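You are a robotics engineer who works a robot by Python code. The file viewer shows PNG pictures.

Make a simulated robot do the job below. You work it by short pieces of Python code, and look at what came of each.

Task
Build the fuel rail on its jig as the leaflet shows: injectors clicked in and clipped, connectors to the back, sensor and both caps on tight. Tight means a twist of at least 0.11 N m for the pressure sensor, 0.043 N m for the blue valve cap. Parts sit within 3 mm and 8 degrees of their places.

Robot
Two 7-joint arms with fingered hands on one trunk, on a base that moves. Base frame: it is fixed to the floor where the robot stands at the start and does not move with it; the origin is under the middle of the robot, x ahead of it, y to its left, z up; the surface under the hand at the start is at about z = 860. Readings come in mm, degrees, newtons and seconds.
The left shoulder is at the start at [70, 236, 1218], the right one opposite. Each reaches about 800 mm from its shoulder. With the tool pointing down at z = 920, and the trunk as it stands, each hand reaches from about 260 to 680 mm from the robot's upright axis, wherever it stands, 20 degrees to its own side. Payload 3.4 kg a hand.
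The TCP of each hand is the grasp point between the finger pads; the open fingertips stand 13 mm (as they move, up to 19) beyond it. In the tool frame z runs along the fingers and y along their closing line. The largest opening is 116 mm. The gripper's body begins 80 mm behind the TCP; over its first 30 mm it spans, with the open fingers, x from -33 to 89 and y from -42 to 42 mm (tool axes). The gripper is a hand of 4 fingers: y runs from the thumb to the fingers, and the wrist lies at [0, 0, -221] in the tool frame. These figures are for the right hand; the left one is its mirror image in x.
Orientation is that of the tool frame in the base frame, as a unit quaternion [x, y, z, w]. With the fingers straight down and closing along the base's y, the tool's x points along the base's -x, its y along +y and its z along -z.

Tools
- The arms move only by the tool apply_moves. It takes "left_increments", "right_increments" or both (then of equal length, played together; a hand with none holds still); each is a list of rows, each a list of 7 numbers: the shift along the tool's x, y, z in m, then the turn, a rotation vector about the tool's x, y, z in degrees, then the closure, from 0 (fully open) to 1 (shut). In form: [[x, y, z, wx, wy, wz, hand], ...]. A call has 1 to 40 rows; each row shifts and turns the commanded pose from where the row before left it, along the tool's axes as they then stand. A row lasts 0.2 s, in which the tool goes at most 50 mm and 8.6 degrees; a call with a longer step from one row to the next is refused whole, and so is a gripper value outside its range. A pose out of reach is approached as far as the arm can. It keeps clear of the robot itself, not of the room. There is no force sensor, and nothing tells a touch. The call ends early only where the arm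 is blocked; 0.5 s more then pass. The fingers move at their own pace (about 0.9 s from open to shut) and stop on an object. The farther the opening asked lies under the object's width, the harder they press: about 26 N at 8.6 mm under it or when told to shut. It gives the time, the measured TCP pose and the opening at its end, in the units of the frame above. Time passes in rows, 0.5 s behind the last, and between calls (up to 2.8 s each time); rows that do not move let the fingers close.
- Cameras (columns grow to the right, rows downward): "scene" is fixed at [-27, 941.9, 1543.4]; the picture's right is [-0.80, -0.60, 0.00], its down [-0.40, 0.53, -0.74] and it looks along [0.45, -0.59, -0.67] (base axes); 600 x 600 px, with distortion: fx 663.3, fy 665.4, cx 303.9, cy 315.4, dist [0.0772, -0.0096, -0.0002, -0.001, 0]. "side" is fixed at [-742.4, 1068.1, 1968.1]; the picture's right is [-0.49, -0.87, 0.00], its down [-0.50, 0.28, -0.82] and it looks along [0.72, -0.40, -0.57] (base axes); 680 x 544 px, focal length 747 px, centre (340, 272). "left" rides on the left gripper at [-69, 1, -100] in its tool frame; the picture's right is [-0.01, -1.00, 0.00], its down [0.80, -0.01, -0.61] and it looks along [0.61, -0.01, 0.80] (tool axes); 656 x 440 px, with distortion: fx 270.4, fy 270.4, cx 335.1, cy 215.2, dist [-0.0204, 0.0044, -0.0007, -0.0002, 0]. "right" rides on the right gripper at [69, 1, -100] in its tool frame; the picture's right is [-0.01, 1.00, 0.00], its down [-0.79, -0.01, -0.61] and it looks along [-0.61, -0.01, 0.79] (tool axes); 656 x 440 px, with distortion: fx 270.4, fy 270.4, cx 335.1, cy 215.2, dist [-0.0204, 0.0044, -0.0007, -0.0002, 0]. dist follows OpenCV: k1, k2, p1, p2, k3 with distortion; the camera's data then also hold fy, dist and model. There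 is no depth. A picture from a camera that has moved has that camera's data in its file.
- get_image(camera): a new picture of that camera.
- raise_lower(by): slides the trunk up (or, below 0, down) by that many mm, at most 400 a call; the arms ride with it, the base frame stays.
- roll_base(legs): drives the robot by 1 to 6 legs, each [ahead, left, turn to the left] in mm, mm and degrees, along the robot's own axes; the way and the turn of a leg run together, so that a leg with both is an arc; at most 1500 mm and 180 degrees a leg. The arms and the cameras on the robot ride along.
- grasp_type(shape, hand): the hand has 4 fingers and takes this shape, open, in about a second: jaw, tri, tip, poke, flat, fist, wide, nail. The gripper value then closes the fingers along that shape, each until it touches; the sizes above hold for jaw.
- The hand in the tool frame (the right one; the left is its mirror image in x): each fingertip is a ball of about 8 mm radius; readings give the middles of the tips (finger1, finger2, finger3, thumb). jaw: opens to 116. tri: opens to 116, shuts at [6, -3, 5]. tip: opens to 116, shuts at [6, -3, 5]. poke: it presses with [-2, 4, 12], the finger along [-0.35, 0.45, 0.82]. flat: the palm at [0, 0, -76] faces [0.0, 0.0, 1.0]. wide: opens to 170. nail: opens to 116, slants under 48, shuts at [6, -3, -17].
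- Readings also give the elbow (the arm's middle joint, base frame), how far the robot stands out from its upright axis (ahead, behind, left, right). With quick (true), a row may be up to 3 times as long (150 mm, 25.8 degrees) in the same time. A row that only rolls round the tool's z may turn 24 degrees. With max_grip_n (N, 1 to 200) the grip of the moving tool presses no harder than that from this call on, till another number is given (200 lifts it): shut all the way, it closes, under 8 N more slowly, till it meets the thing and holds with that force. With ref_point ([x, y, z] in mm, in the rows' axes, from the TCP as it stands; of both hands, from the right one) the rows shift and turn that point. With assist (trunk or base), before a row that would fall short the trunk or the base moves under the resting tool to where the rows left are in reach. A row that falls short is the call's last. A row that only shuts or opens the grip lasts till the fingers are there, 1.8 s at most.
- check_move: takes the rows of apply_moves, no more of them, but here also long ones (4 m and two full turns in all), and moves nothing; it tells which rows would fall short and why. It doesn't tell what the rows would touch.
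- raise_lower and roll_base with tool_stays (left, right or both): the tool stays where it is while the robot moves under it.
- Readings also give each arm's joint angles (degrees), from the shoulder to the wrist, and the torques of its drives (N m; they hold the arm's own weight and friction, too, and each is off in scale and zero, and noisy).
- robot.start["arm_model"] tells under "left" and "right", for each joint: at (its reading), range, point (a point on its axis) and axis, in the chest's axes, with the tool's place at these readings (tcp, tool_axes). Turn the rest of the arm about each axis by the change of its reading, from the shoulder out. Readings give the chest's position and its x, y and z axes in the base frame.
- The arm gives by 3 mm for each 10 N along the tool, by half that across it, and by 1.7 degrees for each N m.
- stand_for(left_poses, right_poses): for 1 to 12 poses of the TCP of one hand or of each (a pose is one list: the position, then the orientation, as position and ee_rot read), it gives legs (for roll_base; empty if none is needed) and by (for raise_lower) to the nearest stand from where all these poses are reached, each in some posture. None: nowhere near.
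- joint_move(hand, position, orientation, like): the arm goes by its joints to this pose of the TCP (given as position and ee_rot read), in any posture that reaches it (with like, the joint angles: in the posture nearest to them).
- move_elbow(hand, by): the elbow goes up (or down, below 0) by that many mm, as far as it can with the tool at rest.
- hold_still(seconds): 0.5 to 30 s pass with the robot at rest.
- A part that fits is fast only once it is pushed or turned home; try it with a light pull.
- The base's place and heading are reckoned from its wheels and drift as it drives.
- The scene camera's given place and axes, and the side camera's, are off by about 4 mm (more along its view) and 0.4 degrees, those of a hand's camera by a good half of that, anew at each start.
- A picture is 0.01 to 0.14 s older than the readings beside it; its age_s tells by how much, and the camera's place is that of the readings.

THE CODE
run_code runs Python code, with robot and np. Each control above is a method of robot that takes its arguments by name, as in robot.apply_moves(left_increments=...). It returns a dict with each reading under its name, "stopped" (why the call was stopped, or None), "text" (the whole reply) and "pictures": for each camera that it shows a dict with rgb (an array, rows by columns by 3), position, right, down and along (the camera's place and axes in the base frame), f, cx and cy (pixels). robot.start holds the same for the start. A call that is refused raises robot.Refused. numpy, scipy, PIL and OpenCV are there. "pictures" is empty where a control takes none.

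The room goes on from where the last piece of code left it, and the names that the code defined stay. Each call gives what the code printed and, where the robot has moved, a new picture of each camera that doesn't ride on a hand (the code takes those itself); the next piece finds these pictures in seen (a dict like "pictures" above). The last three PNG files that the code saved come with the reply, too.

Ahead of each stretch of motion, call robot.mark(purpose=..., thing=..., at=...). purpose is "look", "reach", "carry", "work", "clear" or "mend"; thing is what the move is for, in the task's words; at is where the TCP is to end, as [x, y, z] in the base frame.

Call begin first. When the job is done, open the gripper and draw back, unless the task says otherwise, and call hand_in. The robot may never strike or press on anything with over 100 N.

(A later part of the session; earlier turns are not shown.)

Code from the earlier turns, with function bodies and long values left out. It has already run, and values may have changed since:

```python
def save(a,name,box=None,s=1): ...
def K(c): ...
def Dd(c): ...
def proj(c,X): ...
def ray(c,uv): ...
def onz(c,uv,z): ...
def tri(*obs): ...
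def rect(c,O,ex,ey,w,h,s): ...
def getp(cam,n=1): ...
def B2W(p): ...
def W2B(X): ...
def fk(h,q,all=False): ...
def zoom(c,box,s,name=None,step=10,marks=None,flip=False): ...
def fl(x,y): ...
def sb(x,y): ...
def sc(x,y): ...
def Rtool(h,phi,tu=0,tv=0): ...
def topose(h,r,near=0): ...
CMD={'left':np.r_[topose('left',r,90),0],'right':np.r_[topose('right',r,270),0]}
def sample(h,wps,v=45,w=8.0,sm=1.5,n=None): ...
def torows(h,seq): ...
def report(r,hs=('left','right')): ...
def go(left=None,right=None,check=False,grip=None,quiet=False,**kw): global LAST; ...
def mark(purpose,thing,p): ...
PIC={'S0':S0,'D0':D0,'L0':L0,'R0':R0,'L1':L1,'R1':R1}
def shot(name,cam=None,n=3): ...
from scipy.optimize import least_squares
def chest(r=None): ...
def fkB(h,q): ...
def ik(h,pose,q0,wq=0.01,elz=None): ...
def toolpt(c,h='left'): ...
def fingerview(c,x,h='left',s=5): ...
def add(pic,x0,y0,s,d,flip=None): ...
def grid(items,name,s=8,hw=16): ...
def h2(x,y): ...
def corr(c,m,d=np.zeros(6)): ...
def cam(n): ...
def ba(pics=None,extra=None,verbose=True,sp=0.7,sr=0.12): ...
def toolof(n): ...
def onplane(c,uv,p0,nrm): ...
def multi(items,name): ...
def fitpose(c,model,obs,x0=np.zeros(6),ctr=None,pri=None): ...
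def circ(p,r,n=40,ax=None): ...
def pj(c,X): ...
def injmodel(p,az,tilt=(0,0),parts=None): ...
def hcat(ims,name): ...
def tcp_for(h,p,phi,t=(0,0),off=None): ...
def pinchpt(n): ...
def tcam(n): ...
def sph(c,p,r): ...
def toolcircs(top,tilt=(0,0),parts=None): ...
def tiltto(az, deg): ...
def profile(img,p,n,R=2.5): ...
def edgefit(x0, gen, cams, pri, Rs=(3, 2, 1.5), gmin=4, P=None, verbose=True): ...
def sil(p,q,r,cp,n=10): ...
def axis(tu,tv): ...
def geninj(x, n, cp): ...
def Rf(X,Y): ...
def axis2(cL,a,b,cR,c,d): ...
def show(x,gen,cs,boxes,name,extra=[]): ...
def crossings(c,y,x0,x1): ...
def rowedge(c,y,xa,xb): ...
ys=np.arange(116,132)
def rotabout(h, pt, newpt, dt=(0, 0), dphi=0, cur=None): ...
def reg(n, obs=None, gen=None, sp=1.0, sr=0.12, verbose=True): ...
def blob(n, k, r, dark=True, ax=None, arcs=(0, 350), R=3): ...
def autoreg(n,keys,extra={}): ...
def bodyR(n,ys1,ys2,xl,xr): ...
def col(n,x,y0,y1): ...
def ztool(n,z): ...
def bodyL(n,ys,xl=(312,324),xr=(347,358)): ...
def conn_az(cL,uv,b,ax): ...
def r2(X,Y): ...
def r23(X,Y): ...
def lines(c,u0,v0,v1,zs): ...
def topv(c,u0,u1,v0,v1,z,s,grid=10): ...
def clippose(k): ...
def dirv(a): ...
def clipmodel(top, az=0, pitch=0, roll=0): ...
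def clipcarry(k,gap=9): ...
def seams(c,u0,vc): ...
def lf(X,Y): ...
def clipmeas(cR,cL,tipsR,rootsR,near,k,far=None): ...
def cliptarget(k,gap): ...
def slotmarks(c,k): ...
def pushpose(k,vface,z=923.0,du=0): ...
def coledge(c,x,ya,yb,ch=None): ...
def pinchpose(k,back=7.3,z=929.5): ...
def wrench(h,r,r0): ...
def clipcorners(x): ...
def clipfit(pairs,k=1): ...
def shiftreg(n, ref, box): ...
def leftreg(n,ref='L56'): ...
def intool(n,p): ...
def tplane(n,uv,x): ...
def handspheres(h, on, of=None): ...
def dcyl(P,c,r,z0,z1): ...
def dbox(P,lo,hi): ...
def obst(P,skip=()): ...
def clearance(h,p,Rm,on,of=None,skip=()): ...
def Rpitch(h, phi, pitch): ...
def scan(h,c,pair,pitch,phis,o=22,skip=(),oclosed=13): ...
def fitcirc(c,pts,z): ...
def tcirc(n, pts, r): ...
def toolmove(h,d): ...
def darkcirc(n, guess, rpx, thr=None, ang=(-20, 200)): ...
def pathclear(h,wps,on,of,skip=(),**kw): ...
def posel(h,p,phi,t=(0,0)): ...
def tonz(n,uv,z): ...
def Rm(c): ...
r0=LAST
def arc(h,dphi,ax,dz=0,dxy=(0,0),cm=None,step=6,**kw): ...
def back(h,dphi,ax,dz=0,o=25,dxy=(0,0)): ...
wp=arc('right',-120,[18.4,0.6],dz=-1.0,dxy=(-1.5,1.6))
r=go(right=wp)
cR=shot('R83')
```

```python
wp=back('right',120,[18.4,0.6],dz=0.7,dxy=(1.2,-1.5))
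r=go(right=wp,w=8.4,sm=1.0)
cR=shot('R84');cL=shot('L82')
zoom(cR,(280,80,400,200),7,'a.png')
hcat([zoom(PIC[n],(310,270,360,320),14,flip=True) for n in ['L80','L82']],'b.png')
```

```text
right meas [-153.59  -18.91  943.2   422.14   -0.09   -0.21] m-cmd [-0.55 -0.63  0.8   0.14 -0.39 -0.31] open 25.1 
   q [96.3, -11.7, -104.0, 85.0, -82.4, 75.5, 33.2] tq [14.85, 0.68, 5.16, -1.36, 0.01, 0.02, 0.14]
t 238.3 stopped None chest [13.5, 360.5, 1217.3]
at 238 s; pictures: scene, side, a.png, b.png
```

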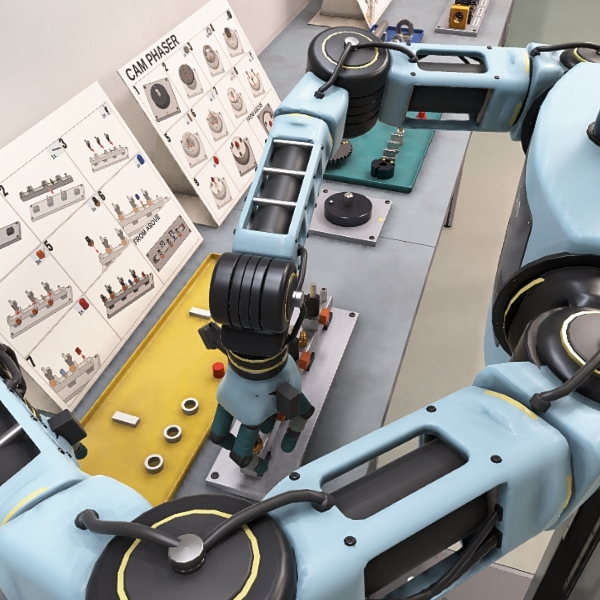

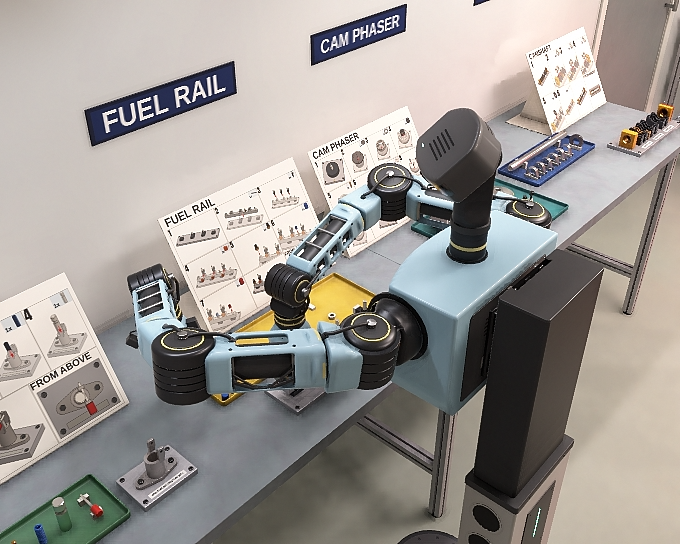

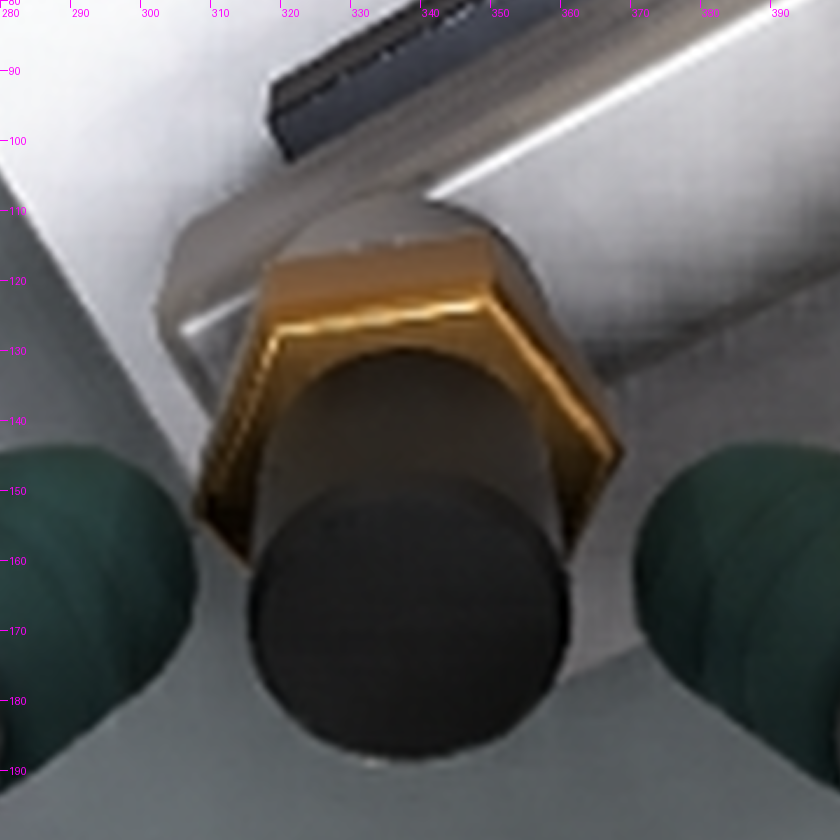

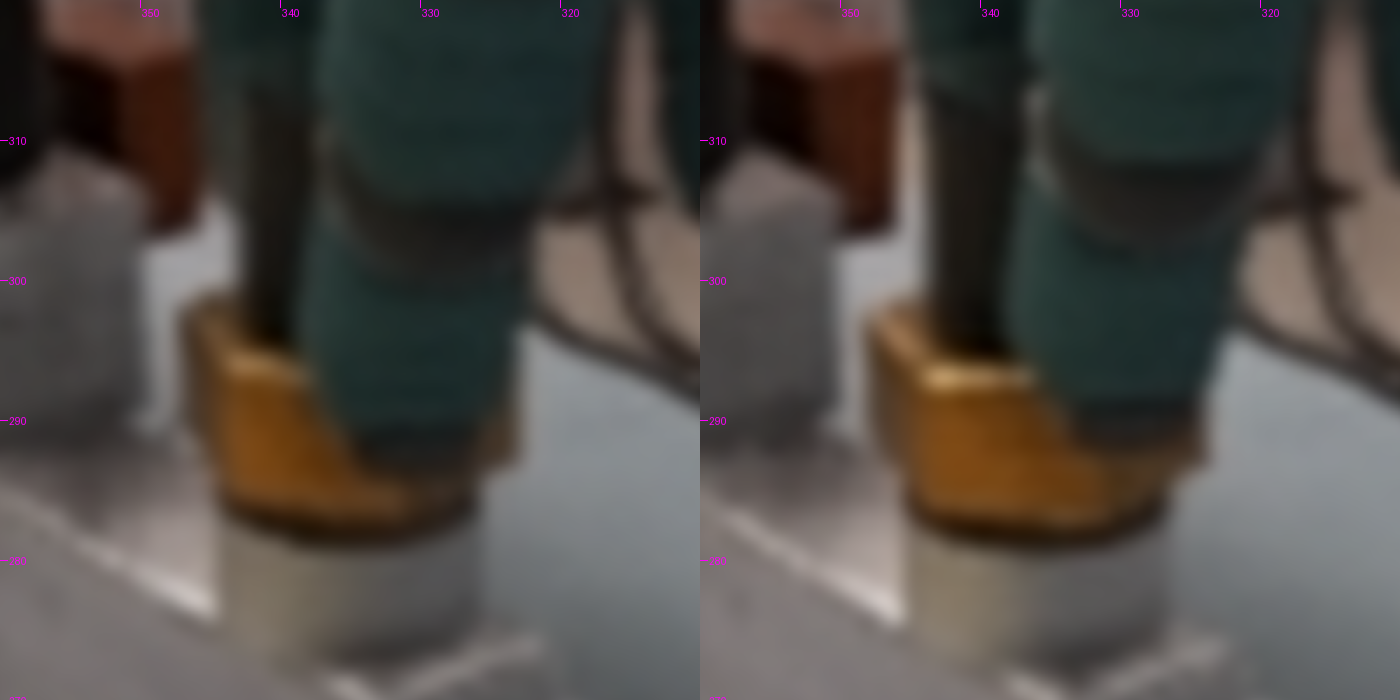

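```python
def hexang(n,cols=(314,364),rows=(100,140)):
    a=PIC[n]['rgb'].astype(float);s=(a[...,0]-a[...,2])/(a[...,0]+a[...,2]+20);pts=[]
    for x in range(*cols):
        col=s[rows[0]:rows[1],x];i=np.argmax(col>0.2)
        if i>0: pts.append(tonz(n,(x+.5,rows[0]+i-1+(0.2-col[i-1])/(col[i]-col[i-1])+.5),24)[:2])
    P=np.array(pts);best=None
    for th in np.radians(np.arange(-40,40,.25)):
        d=P@[np.cos(th),np.sin(th)];sc=max(np.exp(-((d-m)/.25)**2).sum() for m in d[::2])
        if best is None or sc>best[0]: best=(sc,np.degrees(th))
    return round(best[1],1),round(best[0],1)
print([(n,hexang(n)) for n in ['R76','R77','R78','R79','R80','R81','R82','R83','R84']])
r=go(right=[dict(d=toolmove('right',[1.1,-0.3,1.3]),o=21,v=2),dict(o=9,n=1.5)],sm=0.6)
shot('R85');a0=hexang('R85');print(a0)
r=go(right=arc('right',-60,[18.4,0.6],dz=-0.5,dxy=(-0.8,0.6)));print(wrench('right',r,r0))
shot('R86');a1=hexang('R86');print(a1)
if abs(a1[0]-a0[0])<6:
    r=go(right=arc('right',-60,[18.4,0.6],dz=-0.3,dxy=(-0.8,0.6)));print(wrench('right',r,r0))
shot('R87');print(hexang('R87'));shot('L83')
hcat([zoom(PIC[n],(280,80,400,200),5) for n in ['R85','R86','R87']],'a.png')
hcat([zoom(PIC[n],(310,270,360,320),14,flip=True) for n in ['L81','L83']],'b.png')
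```

```text
[('R76', (np.float64(-1.5), np.float64(23.4))), ('R77', (np.float64(-2.5), np.float64(28.8))), ('R78', (np.float64(-3.5), np.float64(27.1))), ('R79', (np.float64(-3.0), np.float64(29.9))), ('R80', (np.float64(-5.0), np.float64(29.9))), ('R81', (np.float64(-4.5), np.float64(28.6))), ('R82', (np.float64(-4.8), np.float64(28.3))), ('R83', (np.float64(-8.8), np.float64(29.3))), ('R84', (np.float64(-7.5), np.float64(29.5)))]
right meas [-154.18  -17.23  941.5   422.02   -0.09   -0.21] m-cmd [-1.39 -0.07  0.39  0.02 -0.39 -0.31] open 17.3 
   q [96.0, -11.6, -104.3, 84.7, -82.5, 75.3, 32.9] tq [15.56, 0.78, 5.37, -1.19, -0.15, 0.12, 0.14]
t 239.5 stopped None chest [13.5, 360.7, 1217.3]
(np.float64(-7.8), np.float64(29.9))
right meas [-163.84    0.    940.3   361.88   -0.12   -0.23] m-cmd [-1.01  0.64 -0.41 -0.12 -0.42 -0.33] open 17.0 
   q [96.9, -14.6, -106.0, 78.0, -79.5, 74.5, 88.7] tq [13.82, 0.56, 3.38, -1.3, -0.13, 0.23, 0.17]
t 241.8 stopped None chest [12.7, 360.8, 1217.4]
(array([ 0.55,  0.58, -6.2 ]), array([-0.01, -0.04, -0.02]))
(np.float64(-7.8), np.float64(28.6))
right meas [-155.99   16.24  940.5   302.13    0.01   -0.11] m-cmd [-1.52  0.31  0.03  0.13 -0.29 -0.21] open 16.9 
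   q [100.4, -14.0, -109.8, 77.4, -74.7, 70.9, 145.3] tq [14.11, 0.8, 4.17, -1.27, 0.05, 0.23, 0.09]
t 244.1 stopped None chest [13.5, 361.6, 1218.3]
(array([ 0.67,  0.07, -3.66]), array([-0.08, -0.01,  0.05]))
(np.float64(-7.5), np.float64(29.0))
at 244 s; pictures: scene, side, a.png, b.png
```

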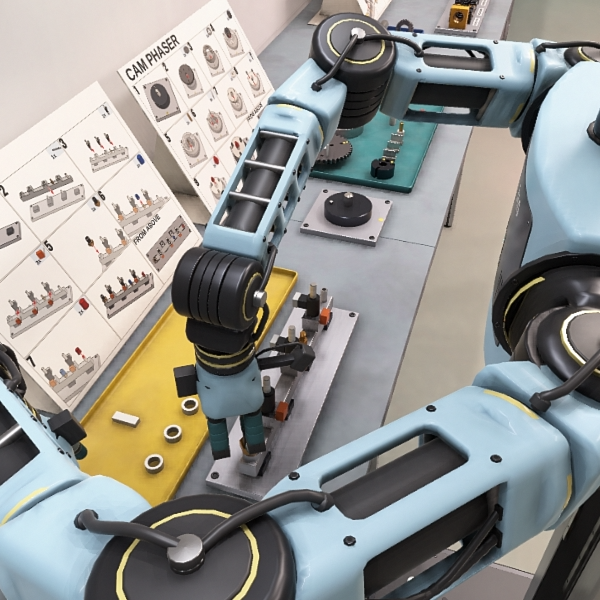

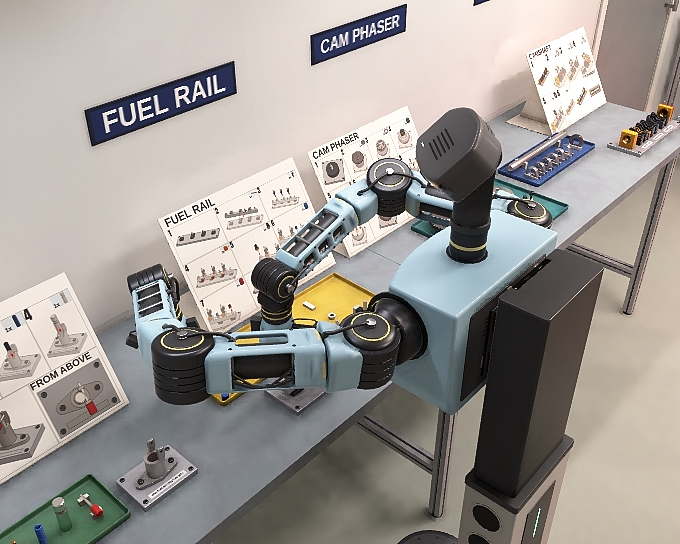

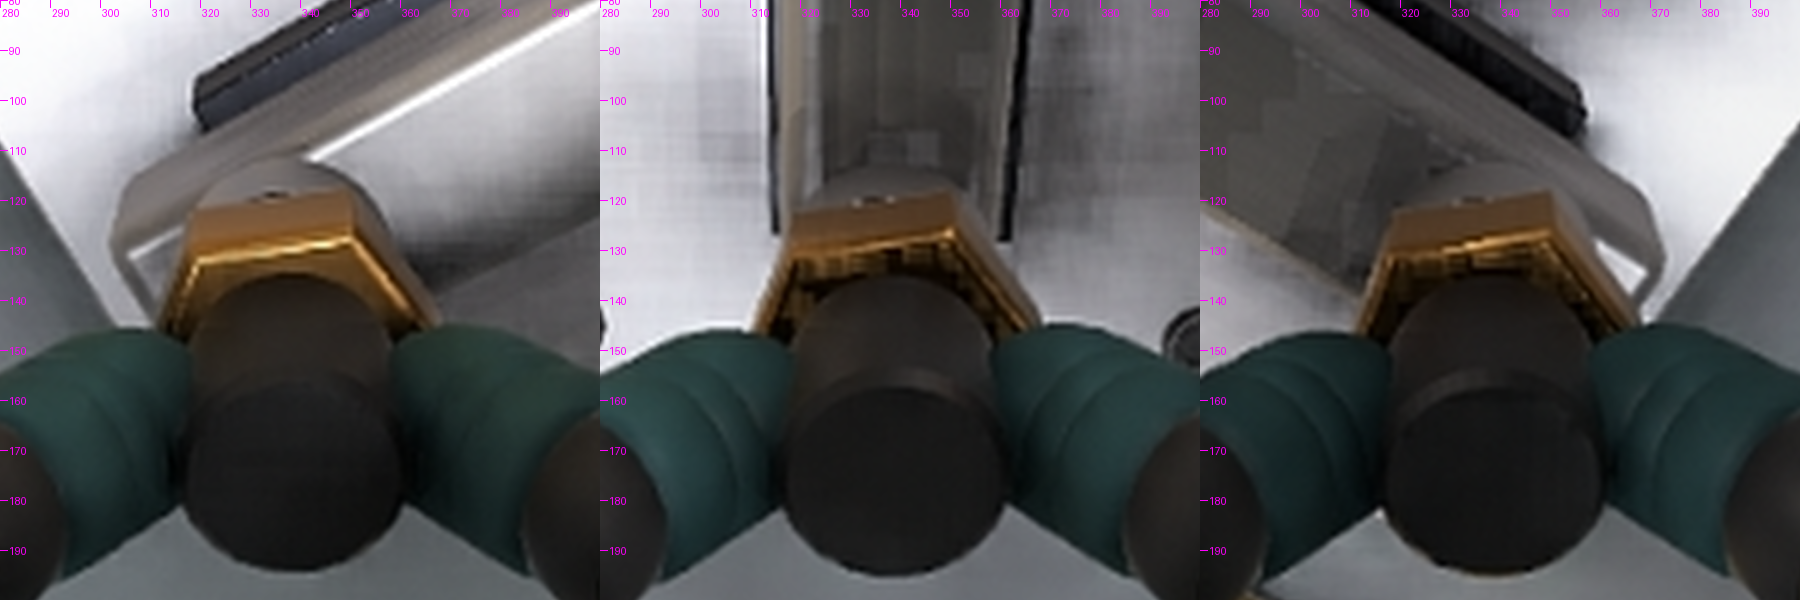

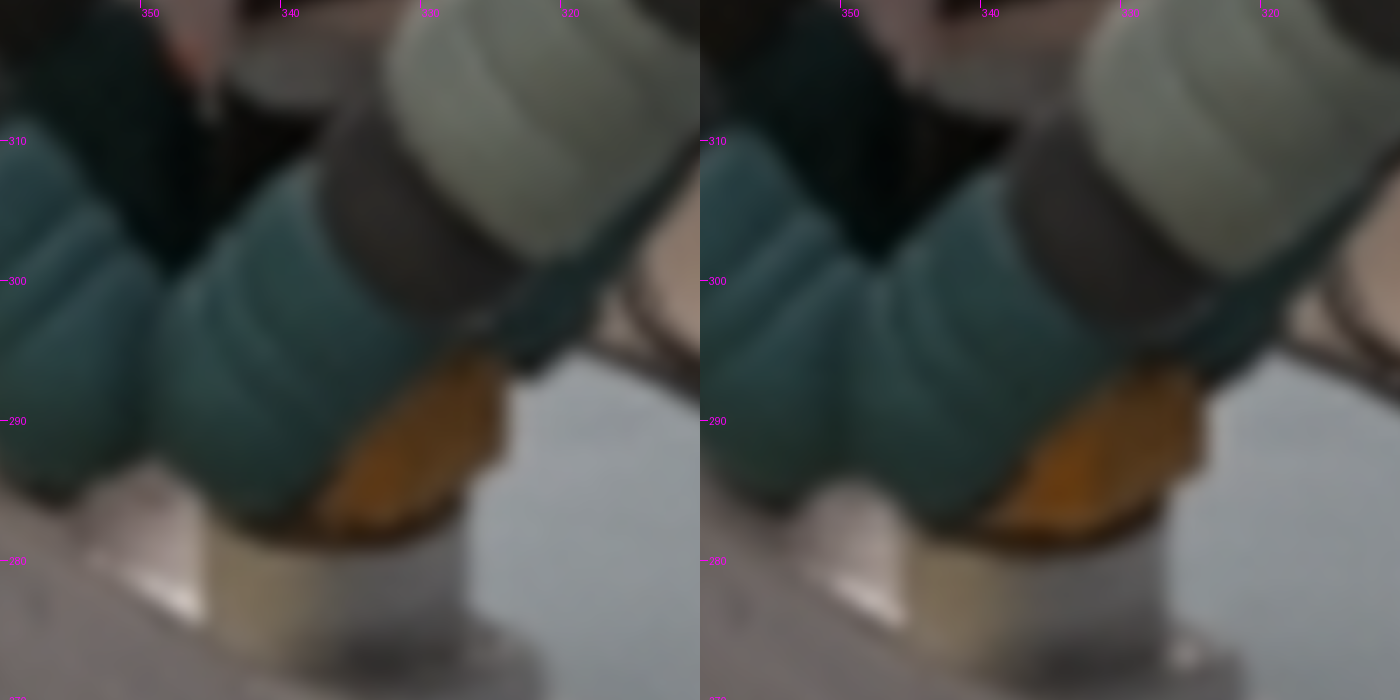

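```python
wp=back('right',120,[18.4,0.6],dz=0.8,dxy=(1.6,-1.4))
r=go(right=wp,w=8.4,sm=1.0)
cR=shot('R88');cL=shot('L84')
from scipy.ndimage import map_coordinates
import matplotlib
def prof(n,x0,x1,ys):
    a=PIC[n]['rgb'].astype(float);return np.array([np.mean([map_coordinates(a[...,k],[ys-.5,np.full_like(ys,x-.5)],order=3) for x in np.linspace(x0,x1,5)],0) for k in range(3)]).T
ys=np.arange(274,300,.1)
for n,xc in [('L76',335.3),('L78',335.2),('L80',335),('L82',335.8),('L84',335.6)]:
    p=prof(n,xc-.5,xc+2.5,ys);g=p.mean(1);m=(ys>279)&(ys<285);i=np.argmin(np.where(m,g,999))
    gb=np.gradient(p[:,2]);gr=np.gradient(p[:,0]-p[:,2])
    print(n,'boss edge',ys[m][np.argmin(gb[m])].round(1),'hex bottom',ys[(ys>281)&(ys<286)][np.argmax(np.gradient(p[:,0])[(ys>281)&(ys<286)])].round(1),'dark',g[i].round(),'deficit',(np.clip(np.interp(ys,[279,285],[g[50],g[110]])-g,0,None)[m].sum()*.1).round())
zoom(cR,(280,80,400,200),7,'a.png')
hcat([zoom(PIC[n],(318,274,352,302),12,flip=True) for n in ['L78','L80','L82','L84']],'b.png')
```

```text
right meas [-155.51  -17.1   940.4   422.14    0.      0.  ] m-cmd [-2.71  0.26 -0.71  0.14 -0.3  -0.1 ] open 24.7 
   q [96.1, -11.9, -104.7, 84.4, -82.4, 74.7, 32.8] tq [15.25, 0.96, 5.57, -1.05, -0.02, 0.04, 0.12]
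t 248.2 stopped None chest [13.6, 361.6, 1218.2]
Traceback (most recent call last):
  File "code146", line 5, in <module>
    import matplotlib
ModuleNotFoundError: No module named 'matplotlib'
at 248 s; pictures: scene, side
```

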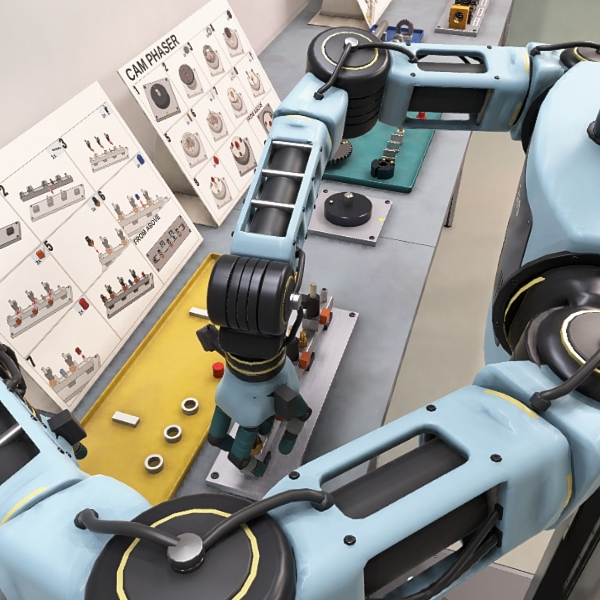

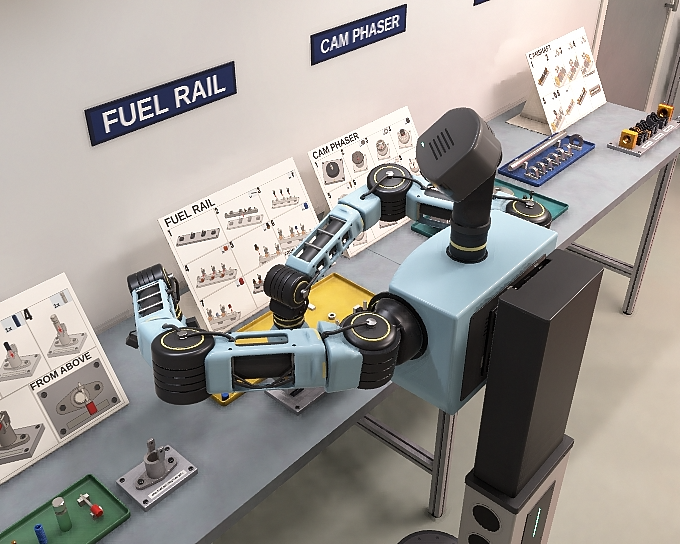

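```python
def prof(n,x0,x1,ys):
    a=PIC[n]['rgb'].astype(float);return np.array([np.mean([map_coordinates(a[...,k],[ys-.5,np.full_like(ys,x-.5)],order=3) for x in np.linspace(x0,x1,5)],0) for k in range(3)]).T
ys=np.arange(274,300,.1)
def gapL(n,xc=335.5):
    p=prof(n,xc-.5,xc+2.5,ys);g=p.mean(1);m=(ys>279)&(ys<285);i=np.argmin(np.where(m,g,999))
    gb=np.gradient(p[:,2]);m2=(ys>281)&(ys<286)
    print(n,'boss edge',ys[m][np.argmin(gb[m])].round(1),'hex bottom',ys[m2][np.argmax(np.gradient(p[:,0])[m2])].round(1),'dark',g[i].round(),'deficit',(np.clip(1-p[:,0]/np.interp(ys,[279,285],[p[50,0],p[110,0]]),0,None)[m].sum()*.1).round(2))
for n in ['L76','L78','L80','L82','L84']: gapL(n)
zoom(cR,(280,80,400,200),7,'a.png')
hcat([zoom(PIC[n],(318,274,352,302),12,flip=True) for n in ['L78','L80','L82','L84']],'b.png')
```

```text
L76 boss edge 280.8 hex bottom 283.9 dark 24.0 deficit 2.12
L78 boss edge 281.2 hex bottom 283.9 dark 24.0 deficit 1.73
L80 boss edge 281.1 hex bottom 283.6 dark 25.0 deficit 1.55
L82 boss edge 281.0 hex bottom 283.1 dark 27.0 deficit 1.58
L84 boss edge 280.9 hex bottom 282.9 dark 33.0 deficit 1.03
at 248 s; pictures: a.png, b.png
```

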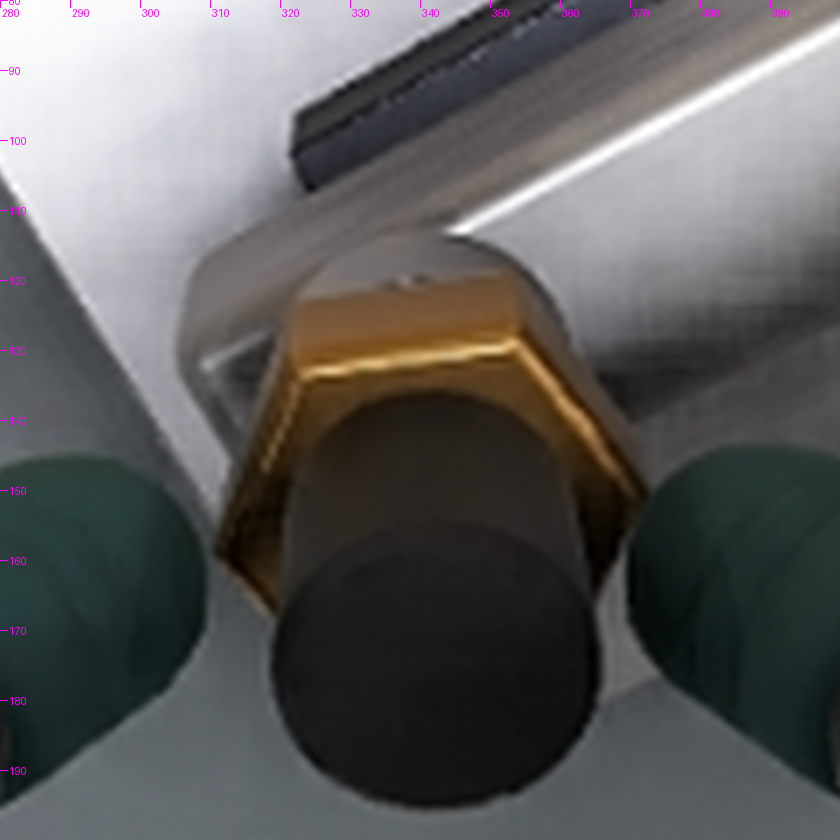

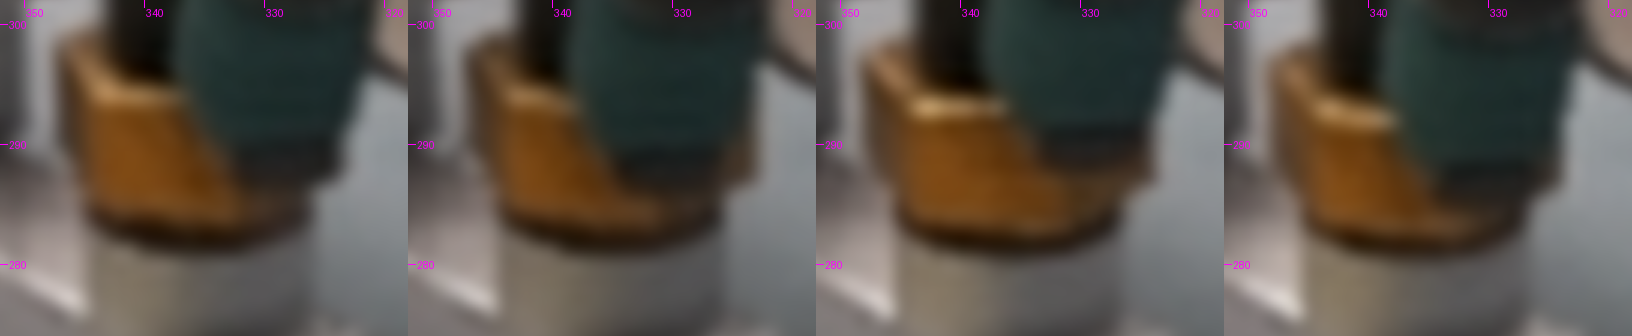

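```python
def sensc(n):
    a=PIC[n]['rgb'].astype(float).max(2);m=a<48
    # lowest point and width of the black top
    rows=[r_ for r_ in range(175,205) if m[r_,330:350].sum()>=5 and m[r_-1,330:350].sum()>=5];yb=rows[0]
    while yb+1 in rows: yb+=1
    xs=np.where(m[yb-4,315:365])[0]+315;g=(xs.mean()+.5,yb+1-21)
    for _ in range(2):
        pts=darkcirc(n,g,22.8,ang=(15,165));P=np.array(pts)
        s=least_squares(lambda x:np.hypot(P[:,0]-x[0],(P[:,1]-x[1])/.93)-x[2],[*g,23],loss='soft_l1',f_scale=.3);g=s.x[:2]
    return tcirc(n,pts,9.05)
for n in ['R70','R78','R81','R84','R88']: print(n,sensc(n))
NR=[89];NL=[85]
def nR(): NR[0]+=1;n='R%d'%(NR[0]-1);shot(n);return n
def nL(): NL[0]+=1;n='L%d'%(NL[0]-1);shot(n);return n
```

```text
R70 (array([18.66,  1.18, -4.54]), np.float64(0.12852461137775428))
R78 (array([19.78,  2.97, -6.33]), np.float64(0.13227966490634735))
R81 (array([18.86,  0.39, -8.14]), np.float64(0.13418957469114368))
R84 (array([20.69,  0.54, -4.72]), np.float64(0.1766167287480016))
R88 (array([19.02,  2.09, -7.36]), np.float64(0.15709204017405654))
at 248 s; pictures: none, as the robot has not moved
```

```python
def sens_grip(n):
    x,e=sensc(n);err=x+np.array([-0.9,0,1.7])-np.array([18.6,0.9,-4.3]);print('err',err,e)
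    assert np.abs(err).max()<4 and e<0.4
    return go(right=[dict(d=toolmove('right',err*np.array([.8,.8,.8])),o=21,v=2),dict(o=9,n=1.5)],sm=0.6,quiet=True)
def sens_stroke():
    n0=nR();a0=hexang(n0)[0];tot=0
    for half in range(2):
        r=go(right=arc('right',-60,[18.4,0.6],dz=-0.3,dxy=(-0.7,0.6)),quiet=True);n=nR();a=hexang(n)
        lag=(a0-a[0]+10)%60-10;print(n0,n,'hex',a0,a,'lag',lag,'w',r['right_grip_width'],'F',wrench('right',r,r0)[0],'tq7',r['right_joint torques'][6],'dphi',round(topose('right',r,CMD['right'][3])[3]-CMD['right'][3],2))
        if lag>6 or r['stopped']: return True,n0,n
    return False,n0,n
n='R88'
for i in range(3):
    sens_grip(n);tight,n0,n1=sens_stroke()
    if tight: break
    r=go(right=back('right',120,[18.4,0.6],dz=0.3,dxy=(1.4,-1.2)),w=8.4,sm=1.0,quiet=True);n=nR();gapL(nL())
print(tight,CMD['right'])
hcat([zoom(PIC[k],(280,80,400,200),6) for k in [n0,n1]],'a.png')
zoom(PIC[nL()],(310,270,360,320),14,'b.png',flip=True)
```

```text
err [-0.48  1.19 -1.36] 0.15709204017405654
R89 R90 hex -8.2 (np.float64(-11.8), np.float64(29.6)) lag 3.6000000000000014 w 14.9 F [ 2.93  0.05 -0.89] tq7 0.15 dphi 0.14
R89 R91 hex -8.2 (np.float64(-10.2), np.float64(29.3)) lag 2.0 w 14.0 F [ 2.86 -0.68  0.18] tq7 0.13 dphi 0.02
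L85 boss edge 281.0 hex bottom 282.9 dark 32.0 deficit 1.15
err [-0.6  -0.97  1.52] 0.17614275645813038
R93 R94 hex -9.8 (np.float64(-10.0), np.float64(30.0)) lag 0.1999999999999993 w 16.9 F [ 4.37 -2.06 -1.08] tq7 0.17 dphi -0.18
R93 R95 hex -9.8 (np.float64(-10.0), np.float64(29.0)) lag 0.1999999999999993 w 16.7 F [ 1.88 -0.77 -2.22] tq7 0.11 dphi 0.02
L86 boss edge 281.0 hex bottom 282.9 dark 37.0 deficit 0.95
err [-1.44  0.35  0.84] 0.10561339887208021
R97 R98 hex -10.2 (np.float64(-14.3), np.float64(29.1)) lag 4.100000000000001 w 17.5 F [ 0.72 -1.   -0.44] tq7 0.19 dphi -0.02
R97 R99 hex -10.2 (np.float64(-15.8), np.float64(28.7)) lag 5.600000000000001 w 16.6 F [ 3.25 -3.02 -0.2 ] tq7 0.19 dphi 0.13
L87 boss edge 281.0 hex bottom 282.9 dark 38.0 deficit 0.81
False [-153.34  -19.34  939.4   422.      0.3     0.1     0.78]
at 280 s; pictures: scene, side, a.png, b.png
```

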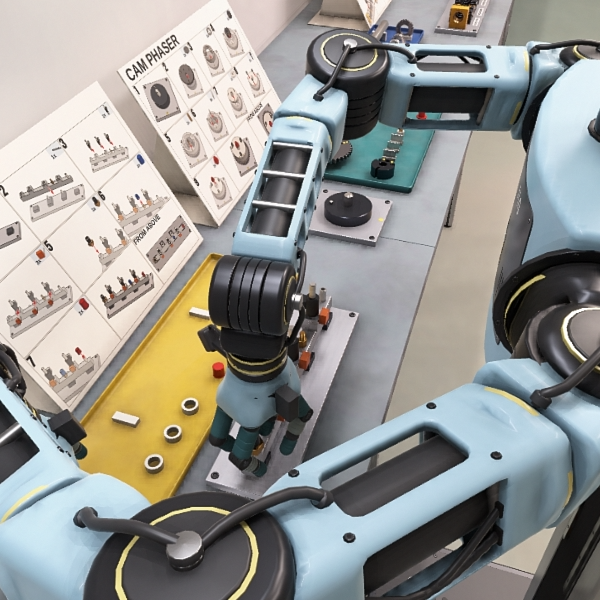

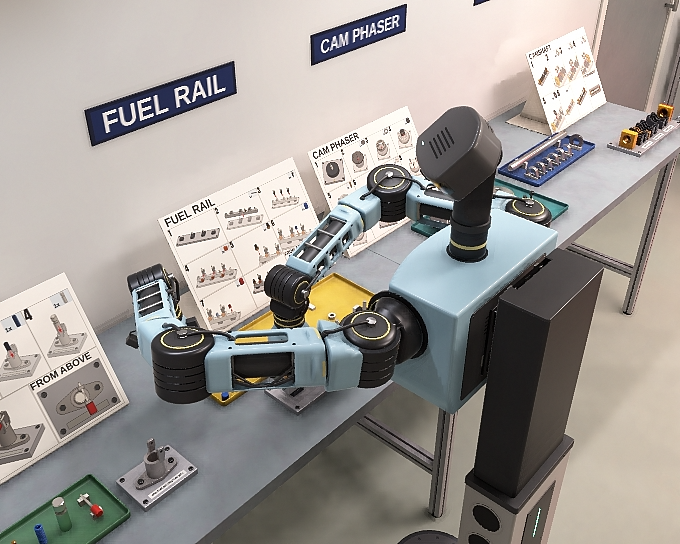

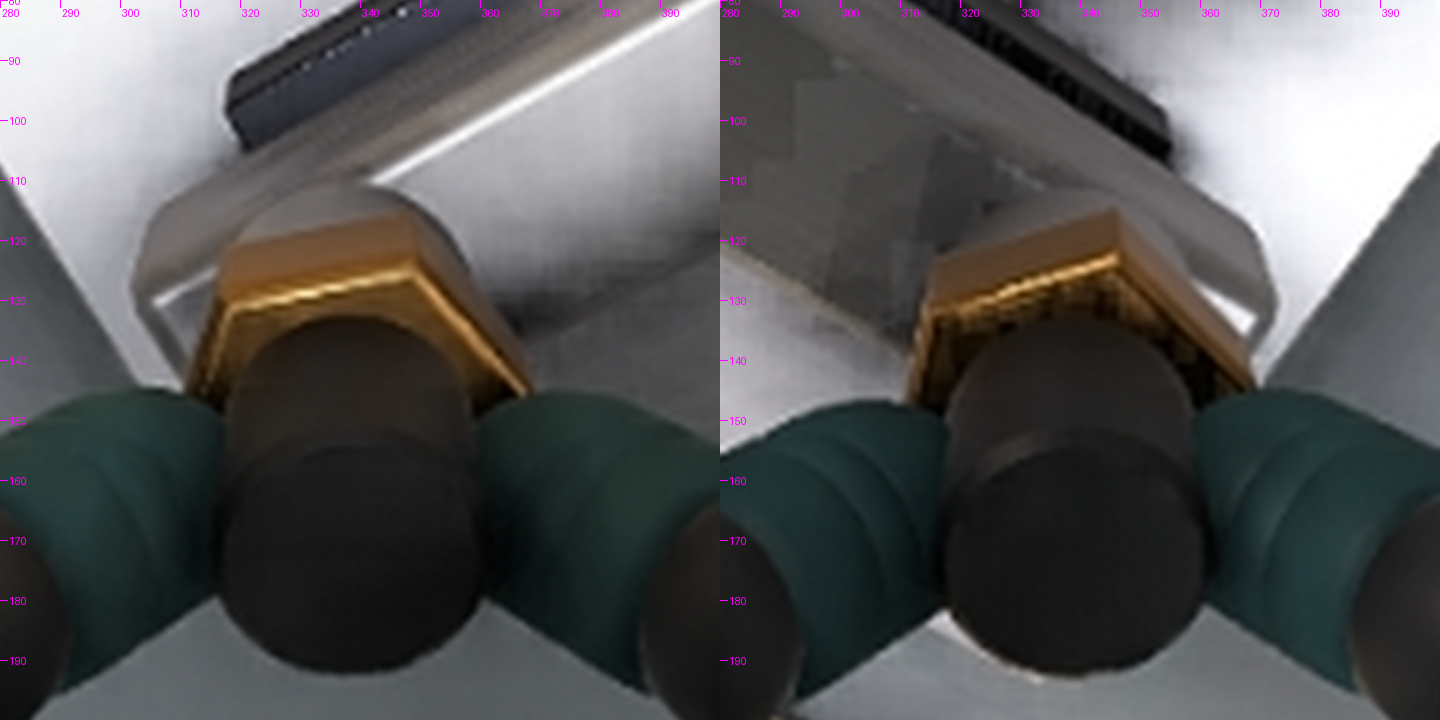

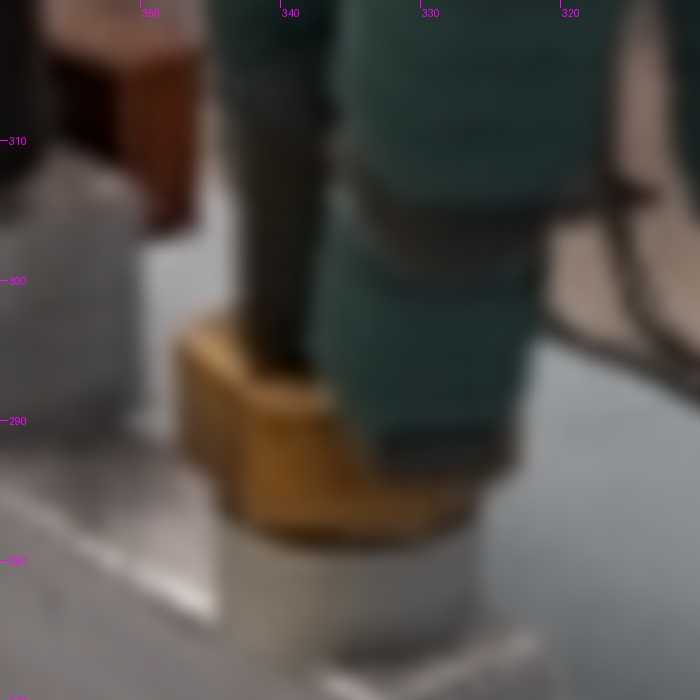

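```python
def hexang2(n):
    a=PIC[n]['rgb'].astype(float);s=(a[...,0]-a[...,2])/(a[...,0]+a[...,2]+20);pts=[]
    for x in range(314,364):
        col=s[100:140,x];i=np.argmax(col>0.2)
        if i>0: pts.append(tonz(n,(x+.5,100+i-1+(0.2-col[i-1])/(col[i]-col[i-1])+.5),24)[:2])
    P=np.array(pts);best=None
    for th in np.radians(np.arange(-40,40,.25)):
        d=P@[np.cos(th),np.sin(th)];sc=max(np.exp(-((d-m)/.25)**2).sum() for m in d[::2])
        if best is None or sc>best[0]: best=(sc,np.degrees(th))
    return best[1]
def sens_stroke(steps=(-40,-40,-40),lim=9):
    n0=nR();a0=hexang2(n0);ns=[n0];lag=0;ap=a0
    for st in steps:
        r=go(right=arc('right',st,[18.4,0.6],dz=0.2*st/40,dxy=(0.45*st/40,-0.4*st/40)),quiet=True,sm=1.0);n=nR();ns.append(n);a=hexang2(n)
        lag+=(ap-a+10)%60-10;ap=a;print(n,'hex',round(a,1),'lag',round(lag,1),'w',r['right_grip_width'],'F',wrench('right',r,r0),'tq7',r['right_joint torques'][6],'dphi',round(topose('right',r,CMD['right'][3])[3]-CMD['right'][3],2))
        if lag>lim or r['stopped']: return True,ns
    return False,ns
print(n)
sens_grip(n);tight,ns=sens_stroke()
print(tight,CMD['right'])
hcat([zoom(PIC[k],(280,80,400,200),4) for k in ns],'a.png')
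zoom(PIC[nL()],(310,270,360,320),14,'b.png',flip=True)
```

```text
R100
err [ 0.49  1.26 -0.55] 0.11981602343681885
R102 hex -14.0 lag -0.5 w 16.2 F (array([ 1.67, -0.38, -0.08]), array([-0.03, -0.05, -0.  ])) tq7 0.15 dphi -0.24
R103 hex -14.0 lag -0.5 w 16.1 F (array([ 1.55,  0.02, -1.05]), array([-0.11, -0.02,  0.03])) tq7 0.11 dphi 0.17
R104 hex -13.5 lag -1.0 w 16.1 F (array([ 3.32, -1.8 ,  2.74]), array([-0.07,  0.03, -0.  ])) tq7 0.15 dphi -0.23
False [-153.69   13.61  939.41  302.      0.3     0.1     0.92]
at 287 s; pictures: scene, side, a.png, b.png
```

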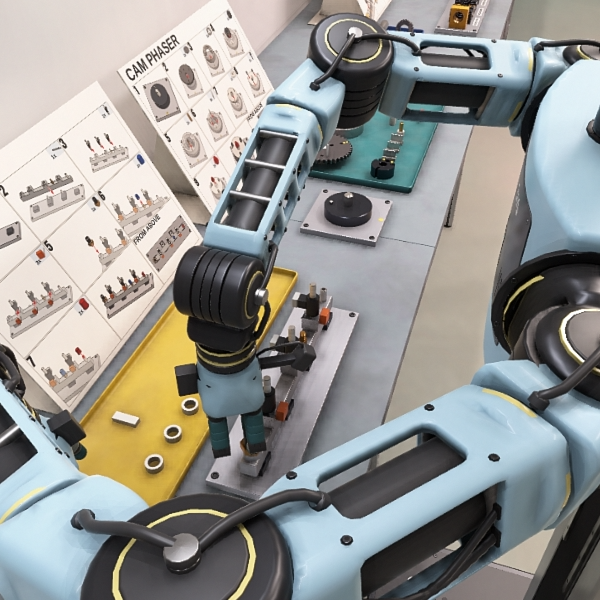

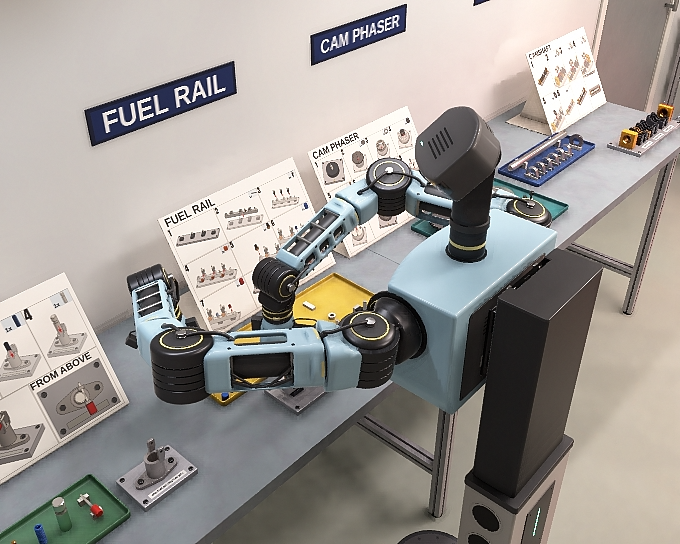

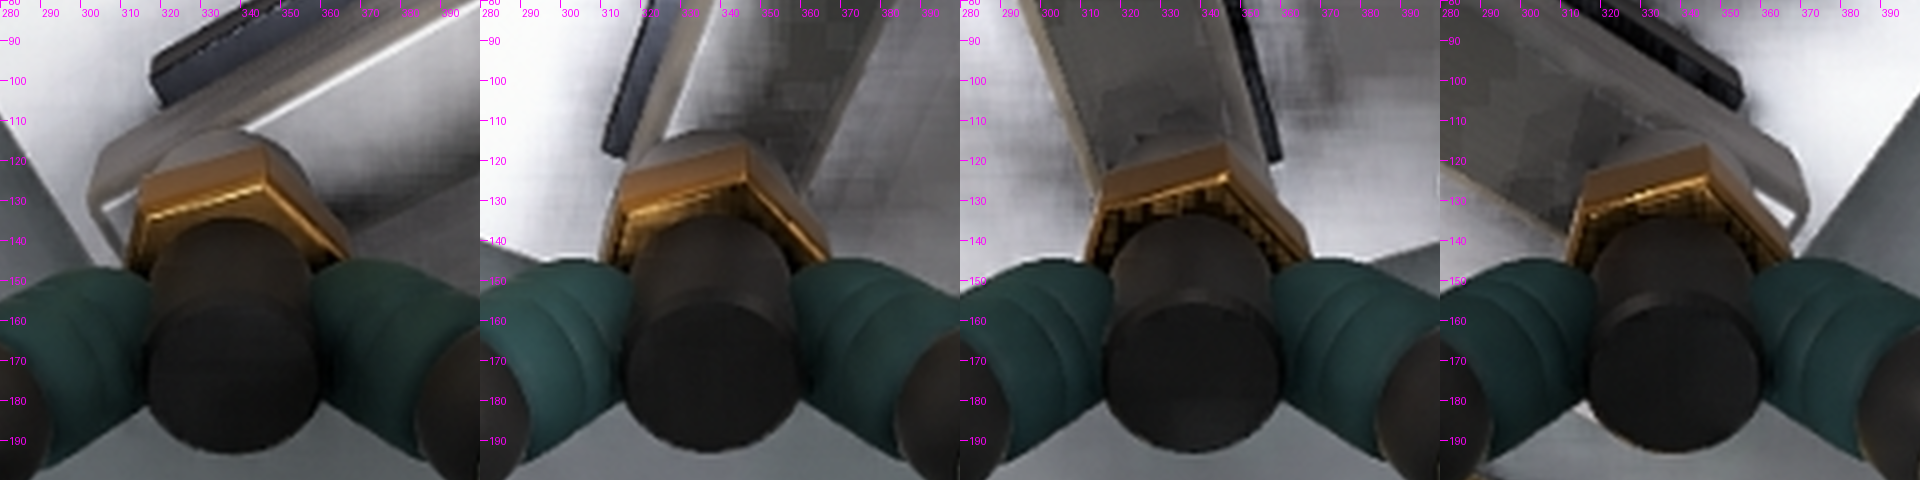

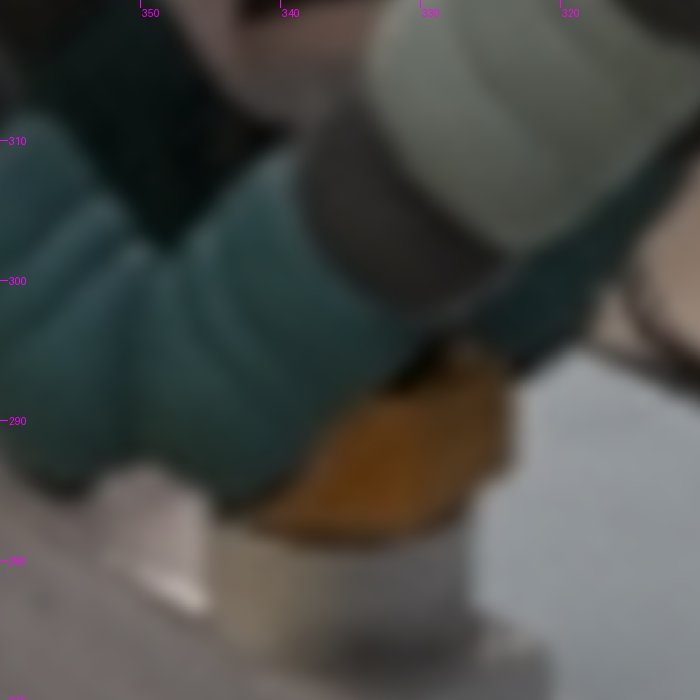

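```python
r=go(right=back('right',120,[18.4,0.6],dz=-0.5,dxy=(0.6,-0.8)),w=8.4,sm=1.0,quiet=True);n=nR();gapL(nL())
sens_grip(n);tight,ns=sens_stroke()
print(tight,CMD['right'])
hcat([zoom(PIC[k],(280,80,400,200),4) for k in ns],'a.png')
zoom(PIC[nL()],(310,270,360,320),14,'b.png',flip=True)
```

```text
L90 boss edge 280.9 hex bottom 282.2 dark 47.0 deficit 0.54
err [-0.18 -0.05  1.31] 0.1462023059972033
R107 hex -15.2 lag 1.5 w 16.2 F (array([ 1.6 , -0.3 ,  0.12]), array([ 0.01, -0.03, -0.05])) tq7 0.2 dphi -0.09
R108 hex -15.8 lag 2.0 w 16.3 F (array([2.29, 0.33, 0.24]), array([-0.06, -0.  ,  0.03])) tq7 0.11 dphi -0.15
R109 hex -13.5 lag -0.2 w 15.3 F (array([ 1.4 , -0.83,  0.15]), array([-0.08,  0.03,  0.01])) tq7 0.13 dphi -0.23
False [-154.54   13.91  937.25  302.      0.3     0.1     0.92]
at 298 s; pictures: scene, side, a.png, b.png
```

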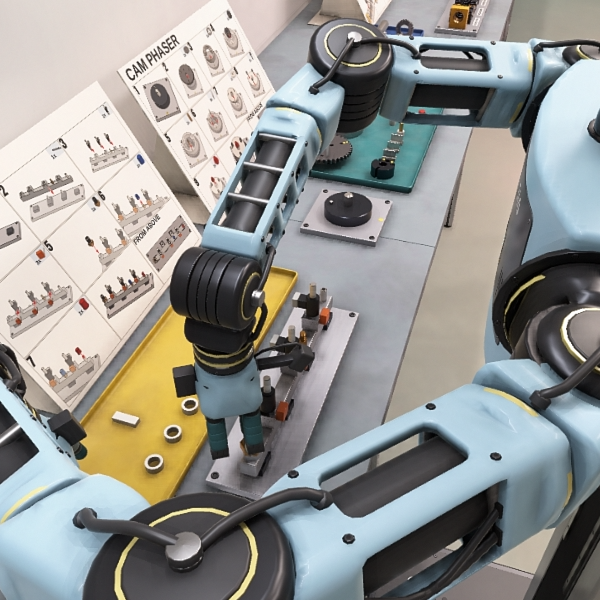

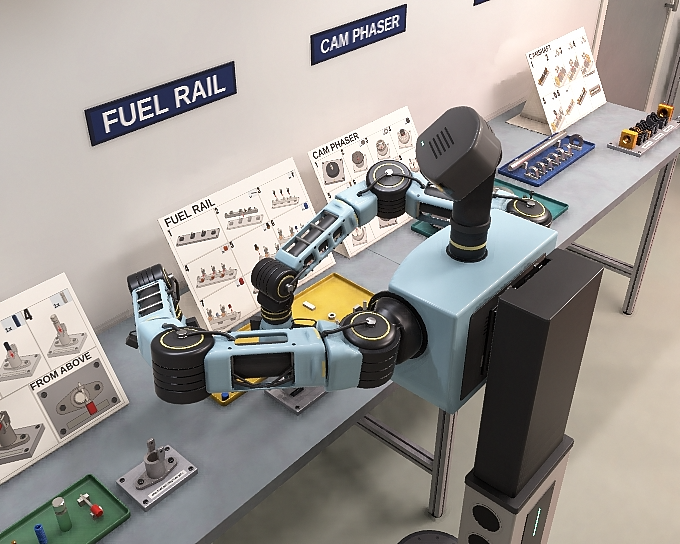

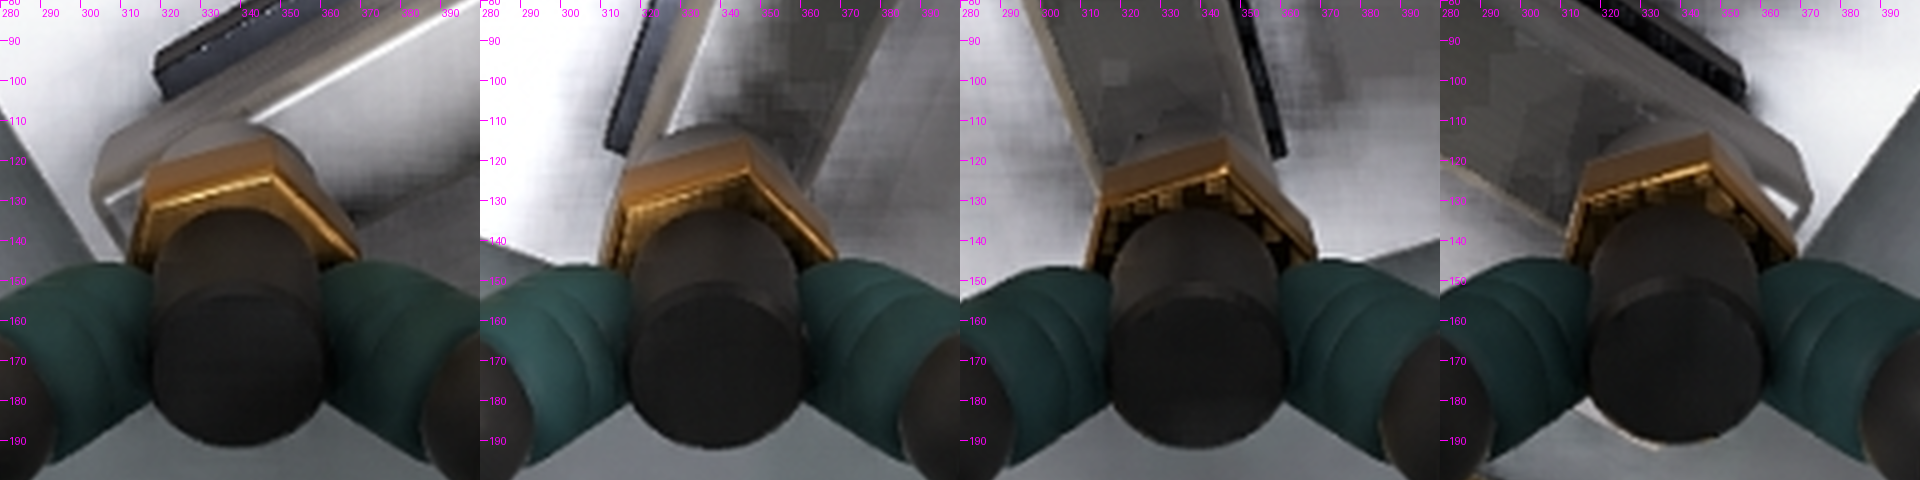

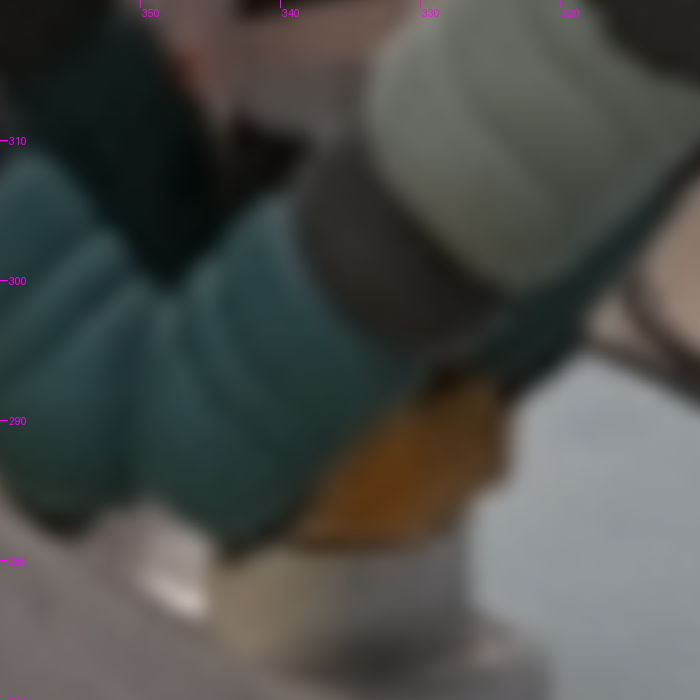

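```python
r=go(right=back('right',120,[18.4,0.6],dz=-0.2,dxy=(0.9,-1.0)),w=8.4,sm=1.0,quiet=True);n=nR();gapL(nL())
sens_grip(n);tight,ns=sens_stroke()
print(tight,CMD['right'])
hcat([zoom(PIC[k],(280,80,400,200),4) for k in ns],'a.png')
zoom(PIC[nL()],(310,270,360,320),14,'b.png',flip=True)
```

```text
L92 boss edge 280.9 hex bottom 282.2 dark 54.0 deficit 0.3
err [-0.47  0.78  0.09] 0.13757999610207783
R112 hex -17.2 lag 3.8 w 14.8 F (array([ 0.23, -0.2 , -0.95]), array([ 0.04, -0.04, -0.01])) tq7 0.16 dphi -0.09
R113 hex -20.5 lag 7.0 w 14.7 F (array([ 1.9 , -0.85,  0.15]), array([ 0.01, -0.02, -0.01])) tq7 0.16 dphi -0.15
R114 hex -21.0 lag 7.5 w 14.7 F (array([ 0.71, -0.63,  0.4 ]), array([-0.17, -0.02, -0.01])) tq7 0.15 dphi -0.13
False [-154.62   13.49  936.38  302.      0.3     0.1     0.92]
at 309 s; pictures: scene, side, a.png, b.png
```

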